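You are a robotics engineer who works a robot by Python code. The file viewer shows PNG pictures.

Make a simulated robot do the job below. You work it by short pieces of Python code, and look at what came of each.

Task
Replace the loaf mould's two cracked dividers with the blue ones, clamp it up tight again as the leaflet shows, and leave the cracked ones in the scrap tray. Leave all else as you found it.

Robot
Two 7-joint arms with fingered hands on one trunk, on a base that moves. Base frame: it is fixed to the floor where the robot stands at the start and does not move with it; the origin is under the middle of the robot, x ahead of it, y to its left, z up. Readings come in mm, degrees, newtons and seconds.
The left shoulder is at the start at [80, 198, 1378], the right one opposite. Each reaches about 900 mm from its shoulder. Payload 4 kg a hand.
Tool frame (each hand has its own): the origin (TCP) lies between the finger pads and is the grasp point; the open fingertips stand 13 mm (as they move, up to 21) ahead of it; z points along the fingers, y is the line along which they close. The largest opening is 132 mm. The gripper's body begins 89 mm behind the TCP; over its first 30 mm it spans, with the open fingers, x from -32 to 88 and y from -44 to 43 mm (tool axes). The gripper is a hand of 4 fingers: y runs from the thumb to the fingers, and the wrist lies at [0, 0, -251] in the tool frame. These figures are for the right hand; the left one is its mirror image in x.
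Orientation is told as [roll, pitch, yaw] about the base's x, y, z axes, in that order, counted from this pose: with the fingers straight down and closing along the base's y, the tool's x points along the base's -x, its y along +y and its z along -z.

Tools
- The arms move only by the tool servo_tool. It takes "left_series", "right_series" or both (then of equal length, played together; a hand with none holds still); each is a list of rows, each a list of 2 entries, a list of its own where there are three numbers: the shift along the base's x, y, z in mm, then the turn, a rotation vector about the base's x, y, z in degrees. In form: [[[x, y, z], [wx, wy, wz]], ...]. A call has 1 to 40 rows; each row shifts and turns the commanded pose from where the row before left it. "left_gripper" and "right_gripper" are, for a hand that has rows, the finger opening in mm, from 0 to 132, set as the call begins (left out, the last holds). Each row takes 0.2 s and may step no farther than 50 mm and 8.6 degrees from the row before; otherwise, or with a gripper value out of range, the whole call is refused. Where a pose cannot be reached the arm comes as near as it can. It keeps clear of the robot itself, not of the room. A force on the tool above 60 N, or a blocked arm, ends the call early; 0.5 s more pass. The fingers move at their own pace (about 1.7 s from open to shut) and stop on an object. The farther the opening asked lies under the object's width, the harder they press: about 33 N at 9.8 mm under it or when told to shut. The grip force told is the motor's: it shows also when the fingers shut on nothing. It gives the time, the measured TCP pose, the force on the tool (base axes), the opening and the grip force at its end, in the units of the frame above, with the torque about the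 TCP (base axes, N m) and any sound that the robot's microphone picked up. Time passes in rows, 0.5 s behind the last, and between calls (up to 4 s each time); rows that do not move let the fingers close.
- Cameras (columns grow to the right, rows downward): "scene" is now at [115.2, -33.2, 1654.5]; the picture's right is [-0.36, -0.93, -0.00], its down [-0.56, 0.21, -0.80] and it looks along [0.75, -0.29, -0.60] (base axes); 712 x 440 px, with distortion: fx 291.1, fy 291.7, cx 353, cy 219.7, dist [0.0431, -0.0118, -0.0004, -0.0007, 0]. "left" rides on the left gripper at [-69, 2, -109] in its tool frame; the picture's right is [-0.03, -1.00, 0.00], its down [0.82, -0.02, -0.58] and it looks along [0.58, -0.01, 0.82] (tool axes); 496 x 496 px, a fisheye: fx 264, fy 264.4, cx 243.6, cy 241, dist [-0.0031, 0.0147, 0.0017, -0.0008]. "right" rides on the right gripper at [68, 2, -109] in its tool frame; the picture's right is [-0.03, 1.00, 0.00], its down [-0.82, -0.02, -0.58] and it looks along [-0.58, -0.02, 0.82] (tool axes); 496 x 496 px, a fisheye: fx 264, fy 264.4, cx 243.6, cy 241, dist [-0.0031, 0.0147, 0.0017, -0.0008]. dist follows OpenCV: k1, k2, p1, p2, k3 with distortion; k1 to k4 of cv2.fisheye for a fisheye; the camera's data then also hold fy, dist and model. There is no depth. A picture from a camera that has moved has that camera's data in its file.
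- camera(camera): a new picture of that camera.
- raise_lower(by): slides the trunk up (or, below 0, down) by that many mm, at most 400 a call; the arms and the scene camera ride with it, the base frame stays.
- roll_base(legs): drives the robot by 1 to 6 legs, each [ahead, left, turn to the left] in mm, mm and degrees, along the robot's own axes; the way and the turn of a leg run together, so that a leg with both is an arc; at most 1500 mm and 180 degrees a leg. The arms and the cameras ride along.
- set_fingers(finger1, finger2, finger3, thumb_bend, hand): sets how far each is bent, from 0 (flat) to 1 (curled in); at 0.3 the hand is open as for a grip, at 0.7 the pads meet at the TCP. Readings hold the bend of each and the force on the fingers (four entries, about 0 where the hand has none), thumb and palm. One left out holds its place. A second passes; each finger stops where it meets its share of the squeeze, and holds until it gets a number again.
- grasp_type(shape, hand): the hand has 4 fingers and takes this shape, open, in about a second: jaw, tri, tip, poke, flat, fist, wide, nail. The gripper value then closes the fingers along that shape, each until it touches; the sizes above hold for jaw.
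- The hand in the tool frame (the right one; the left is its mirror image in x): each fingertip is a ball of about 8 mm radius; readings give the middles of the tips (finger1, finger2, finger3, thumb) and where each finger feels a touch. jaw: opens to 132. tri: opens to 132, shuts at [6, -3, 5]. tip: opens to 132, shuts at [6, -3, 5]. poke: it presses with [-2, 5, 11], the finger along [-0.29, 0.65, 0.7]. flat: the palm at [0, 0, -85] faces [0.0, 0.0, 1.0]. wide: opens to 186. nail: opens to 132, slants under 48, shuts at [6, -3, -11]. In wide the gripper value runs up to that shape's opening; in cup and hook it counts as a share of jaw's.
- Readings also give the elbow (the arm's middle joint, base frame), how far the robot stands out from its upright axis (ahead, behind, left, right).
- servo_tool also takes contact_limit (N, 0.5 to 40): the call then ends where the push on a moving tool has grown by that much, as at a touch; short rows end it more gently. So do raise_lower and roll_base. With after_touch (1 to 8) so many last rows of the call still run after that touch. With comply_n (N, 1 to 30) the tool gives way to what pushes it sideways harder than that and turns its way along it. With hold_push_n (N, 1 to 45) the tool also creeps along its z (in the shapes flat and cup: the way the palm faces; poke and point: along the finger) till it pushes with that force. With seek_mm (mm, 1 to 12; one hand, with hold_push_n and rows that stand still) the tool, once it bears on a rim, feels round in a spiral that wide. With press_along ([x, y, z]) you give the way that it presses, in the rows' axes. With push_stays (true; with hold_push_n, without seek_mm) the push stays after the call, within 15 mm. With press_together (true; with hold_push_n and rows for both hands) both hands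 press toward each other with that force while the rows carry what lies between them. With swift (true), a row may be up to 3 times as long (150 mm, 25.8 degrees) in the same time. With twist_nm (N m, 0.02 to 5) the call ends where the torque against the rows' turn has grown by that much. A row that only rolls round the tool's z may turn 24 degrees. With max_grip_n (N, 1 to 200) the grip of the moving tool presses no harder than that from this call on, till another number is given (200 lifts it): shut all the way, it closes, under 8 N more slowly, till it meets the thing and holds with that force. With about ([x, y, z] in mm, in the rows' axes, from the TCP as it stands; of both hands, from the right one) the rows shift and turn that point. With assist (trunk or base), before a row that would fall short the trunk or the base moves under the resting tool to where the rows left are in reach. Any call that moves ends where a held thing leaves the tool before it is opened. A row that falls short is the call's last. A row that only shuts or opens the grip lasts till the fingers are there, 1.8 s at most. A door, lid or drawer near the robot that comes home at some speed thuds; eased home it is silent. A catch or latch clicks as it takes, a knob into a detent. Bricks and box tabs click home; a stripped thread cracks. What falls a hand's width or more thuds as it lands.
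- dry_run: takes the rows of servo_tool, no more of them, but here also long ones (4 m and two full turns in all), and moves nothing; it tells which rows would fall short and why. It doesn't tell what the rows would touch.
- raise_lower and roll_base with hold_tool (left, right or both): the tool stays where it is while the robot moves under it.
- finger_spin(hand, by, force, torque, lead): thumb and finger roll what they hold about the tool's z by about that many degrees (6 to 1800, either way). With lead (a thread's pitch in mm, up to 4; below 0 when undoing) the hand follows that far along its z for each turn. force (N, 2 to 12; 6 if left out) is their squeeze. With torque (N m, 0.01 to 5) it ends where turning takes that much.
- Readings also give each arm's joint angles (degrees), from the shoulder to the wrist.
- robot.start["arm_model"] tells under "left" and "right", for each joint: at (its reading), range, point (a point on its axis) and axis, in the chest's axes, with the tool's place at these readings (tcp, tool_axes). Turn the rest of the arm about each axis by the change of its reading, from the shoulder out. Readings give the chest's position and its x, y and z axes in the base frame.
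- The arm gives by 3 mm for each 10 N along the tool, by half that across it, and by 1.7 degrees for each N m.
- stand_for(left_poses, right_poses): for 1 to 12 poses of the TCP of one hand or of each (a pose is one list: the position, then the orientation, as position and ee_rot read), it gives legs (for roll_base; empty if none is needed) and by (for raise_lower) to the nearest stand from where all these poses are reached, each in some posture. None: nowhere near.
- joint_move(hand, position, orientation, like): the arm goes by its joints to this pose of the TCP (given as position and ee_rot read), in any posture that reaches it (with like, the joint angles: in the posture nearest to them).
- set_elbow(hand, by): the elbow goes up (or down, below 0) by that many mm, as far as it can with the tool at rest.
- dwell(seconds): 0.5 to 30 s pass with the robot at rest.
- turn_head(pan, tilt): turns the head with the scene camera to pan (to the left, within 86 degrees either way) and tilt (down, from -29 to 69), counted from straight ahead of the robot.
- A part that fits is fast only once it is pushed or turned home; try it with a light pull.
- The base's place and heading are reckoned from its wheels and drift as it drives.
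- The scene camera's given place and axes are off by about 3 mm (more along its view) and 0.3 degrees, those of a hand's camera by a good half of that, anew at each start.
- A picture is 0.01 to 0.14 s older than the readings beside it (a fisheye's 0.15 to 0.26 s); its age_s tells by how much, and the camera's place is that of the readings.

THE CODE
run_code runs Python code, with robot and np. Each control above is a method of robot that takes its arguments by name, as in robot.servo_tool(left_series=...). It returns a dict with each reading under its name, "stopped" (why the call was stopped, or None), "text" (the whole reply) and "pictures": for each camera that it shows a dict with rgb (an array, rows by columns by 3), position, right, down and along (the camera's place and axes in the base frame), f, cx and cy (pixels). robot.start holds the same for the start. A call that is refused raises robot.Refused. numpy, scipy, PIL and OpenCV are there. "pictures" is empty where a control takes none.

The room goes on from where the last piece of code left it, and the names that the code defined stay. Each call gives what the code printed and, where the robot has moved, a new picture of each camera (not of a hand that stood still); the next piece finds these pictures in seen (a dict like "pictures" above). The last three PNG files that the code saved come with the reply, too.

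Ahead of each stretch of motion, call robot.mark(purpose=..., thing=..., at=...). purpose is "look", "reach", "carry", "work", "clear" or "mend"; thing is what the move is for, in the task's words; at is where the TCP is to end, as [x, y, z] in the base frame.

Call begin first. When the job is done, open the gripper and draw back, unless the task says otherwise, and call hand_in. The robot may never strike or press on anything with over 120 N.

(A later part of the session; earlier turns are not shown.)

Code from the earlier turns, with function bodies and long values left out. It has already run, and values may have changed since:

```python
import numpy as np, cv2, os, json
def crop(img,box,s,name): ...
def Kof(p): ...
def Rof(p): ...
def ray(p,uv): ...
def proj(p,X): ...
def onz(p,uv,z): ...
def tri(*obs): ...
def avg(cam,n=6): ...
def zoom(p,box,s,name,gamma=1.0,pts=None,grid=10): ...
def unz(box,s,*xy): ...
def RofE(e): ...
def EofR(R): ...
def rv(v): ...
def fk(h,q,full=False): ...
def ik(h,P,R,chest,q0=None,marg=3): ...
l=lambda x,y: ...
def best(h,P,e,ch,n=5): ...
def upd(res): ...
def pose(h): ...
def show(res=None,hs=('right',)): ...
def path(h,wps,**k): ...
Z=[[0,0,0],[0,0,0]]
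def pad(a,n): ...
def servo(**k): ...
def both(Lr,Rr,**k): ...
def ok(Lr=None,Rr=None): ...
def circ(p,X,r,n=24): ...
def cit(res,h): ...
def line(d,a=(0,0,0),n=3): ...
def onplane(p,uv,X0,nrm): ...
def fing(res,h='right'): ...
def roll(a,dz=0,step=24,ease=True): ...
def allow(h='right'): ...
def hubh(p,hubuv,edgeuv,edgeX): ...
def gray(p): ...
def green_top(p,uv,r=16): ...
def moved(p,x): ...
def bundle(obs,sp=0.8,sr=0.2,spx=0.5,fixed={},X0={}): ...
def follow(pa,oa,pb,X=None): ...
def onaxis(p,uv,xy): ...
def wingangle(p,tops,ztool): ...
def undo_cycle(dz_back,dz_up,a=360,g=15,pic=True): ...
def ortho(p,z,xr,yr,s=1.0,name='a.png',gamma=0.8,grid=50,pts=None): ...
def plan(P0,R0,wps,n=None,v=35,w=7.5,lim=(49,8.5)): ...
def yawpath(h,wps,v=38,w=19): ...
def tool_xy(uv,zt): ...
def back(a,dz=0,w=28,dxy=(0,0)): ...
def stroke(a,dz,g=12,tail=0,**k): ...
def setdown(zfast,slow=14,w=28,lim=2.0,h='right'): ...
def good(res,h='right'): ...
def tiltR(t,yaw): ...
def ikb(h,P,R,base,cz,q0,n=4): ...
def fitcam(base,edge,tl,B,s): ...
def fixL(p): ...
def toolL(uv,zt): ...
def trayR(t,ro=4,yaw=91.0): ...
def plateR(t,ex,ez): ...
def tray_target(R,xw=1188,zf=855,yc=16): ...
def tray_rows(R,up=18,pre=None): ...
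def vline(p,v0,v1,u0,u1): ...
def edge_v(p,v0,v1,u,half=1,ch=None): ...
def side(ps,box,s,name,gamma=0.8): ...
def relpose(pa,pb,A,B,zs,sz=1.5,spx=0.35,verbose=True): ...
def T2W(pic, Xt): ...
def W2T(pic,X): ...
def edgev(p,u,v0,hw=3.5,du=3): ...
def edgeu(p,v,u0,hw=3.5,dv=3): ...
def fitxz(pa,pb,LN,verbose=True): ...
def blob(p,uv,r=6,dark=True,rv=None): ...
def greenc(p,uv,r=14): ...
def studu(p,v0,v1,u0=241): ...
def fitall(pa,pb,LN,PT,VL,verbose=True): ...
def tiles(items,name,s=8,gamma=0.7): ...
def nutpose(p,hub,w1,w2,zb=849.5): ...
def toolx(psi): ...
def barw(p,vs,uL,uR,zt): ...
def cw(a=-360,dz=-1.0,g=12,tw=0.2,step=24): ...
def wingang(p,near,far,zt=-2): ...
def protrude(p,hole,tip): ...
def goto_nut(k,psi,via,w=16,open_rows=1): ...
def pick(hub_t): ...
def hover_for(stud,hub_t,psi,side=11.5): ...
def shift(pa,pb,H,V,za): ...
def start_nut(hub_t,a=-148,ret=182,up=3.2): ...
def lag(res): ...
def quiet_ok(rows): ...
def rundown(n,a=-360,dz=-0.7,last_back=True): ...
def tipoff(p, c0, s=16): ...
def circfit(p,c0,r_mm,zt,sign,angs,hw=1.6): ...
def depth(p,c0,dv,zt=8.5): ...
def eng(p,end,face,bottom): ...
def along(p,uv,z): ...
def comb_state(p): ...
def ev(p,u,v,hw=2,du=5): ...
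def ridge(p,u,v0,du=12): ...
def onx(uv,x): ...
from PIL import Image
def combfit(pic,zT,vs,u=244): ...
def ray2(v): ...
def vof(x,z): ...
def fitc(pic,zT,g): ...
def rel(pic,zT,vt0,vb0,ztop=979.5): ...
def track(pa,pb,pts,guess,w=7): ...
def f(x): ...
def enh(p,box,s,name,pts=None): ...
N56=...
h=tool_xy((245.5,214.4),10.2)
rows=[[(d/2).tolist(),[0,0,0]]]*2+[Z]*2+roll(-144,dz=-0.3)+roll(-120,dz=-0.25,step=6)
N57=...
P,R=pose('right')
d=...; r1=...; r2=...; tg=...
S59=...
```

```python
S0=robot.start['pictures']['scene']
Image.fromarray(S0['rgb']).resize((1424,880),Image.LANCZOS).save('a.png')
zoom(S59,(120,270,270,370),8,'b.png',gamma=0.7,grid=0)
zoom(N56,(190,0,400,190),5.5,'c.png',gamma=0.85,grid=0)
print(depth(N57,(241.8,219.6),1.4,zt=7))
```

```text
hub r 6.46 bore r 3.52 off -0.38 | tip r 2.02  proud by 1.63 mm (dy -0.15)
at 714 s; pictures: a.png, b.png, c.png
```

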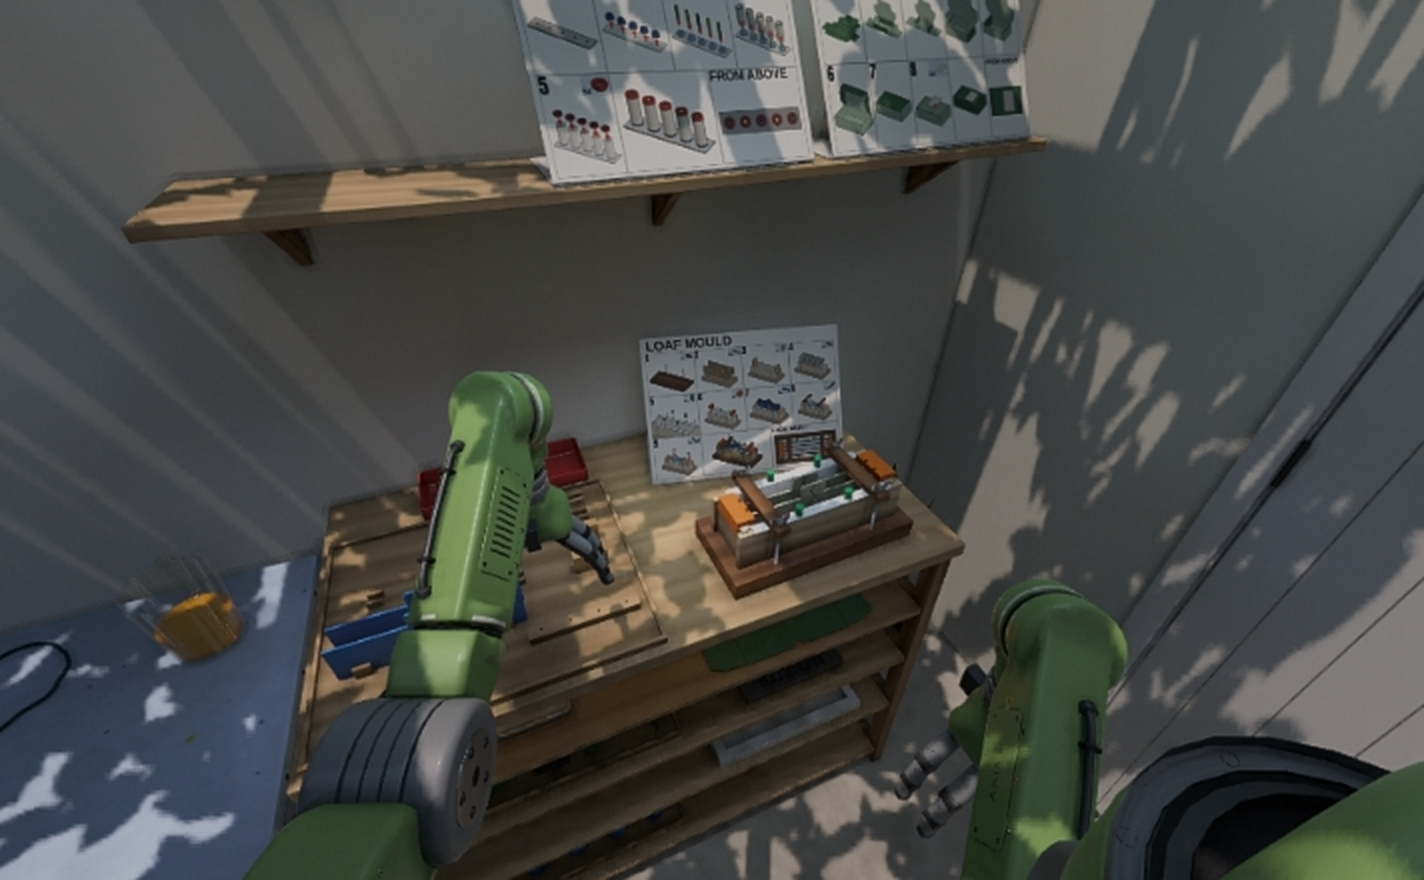

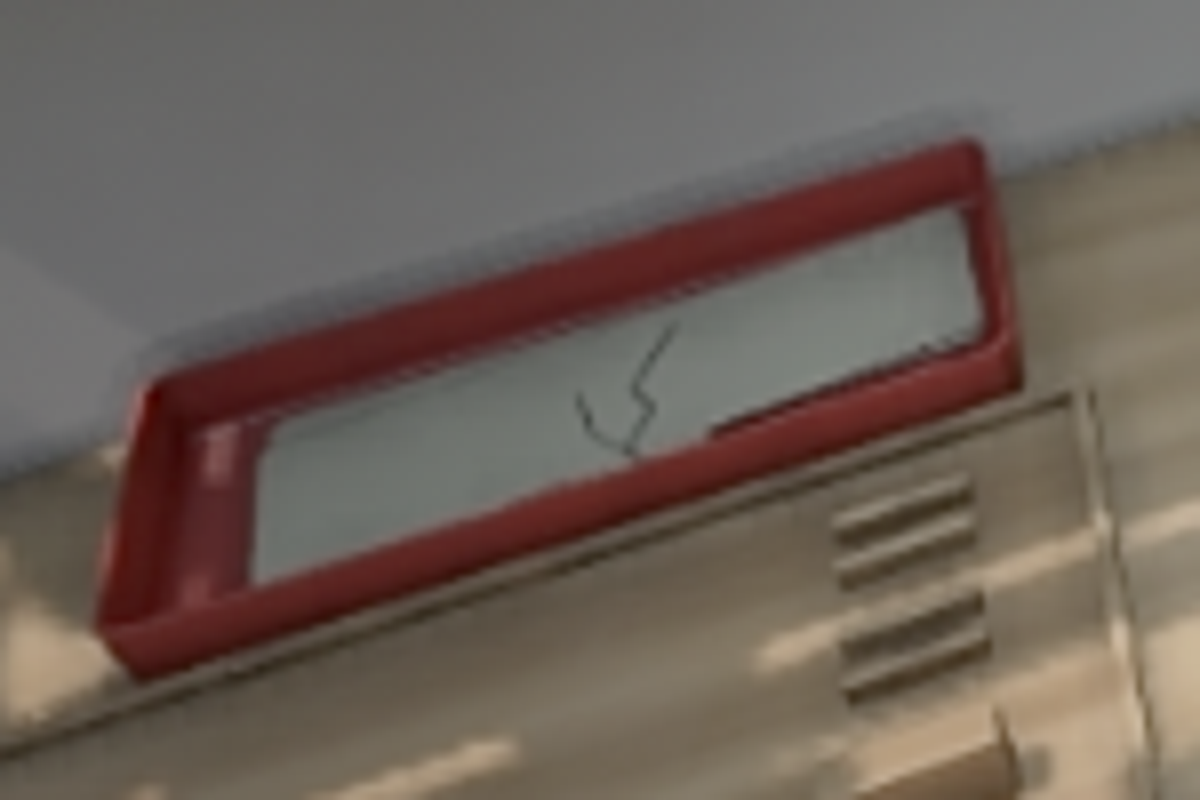

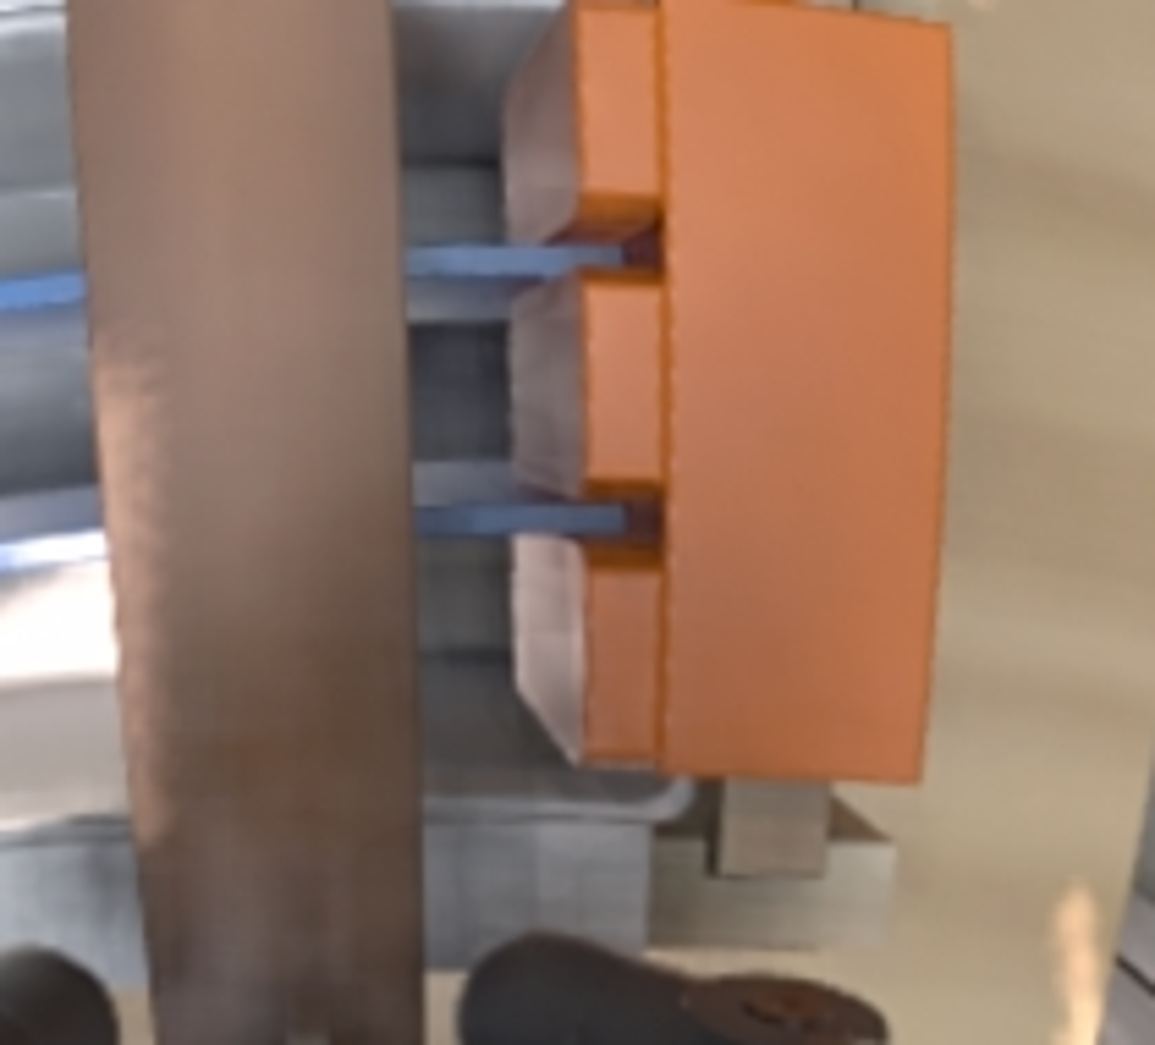

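Request:
hand_in()

```text
Handed in.
```

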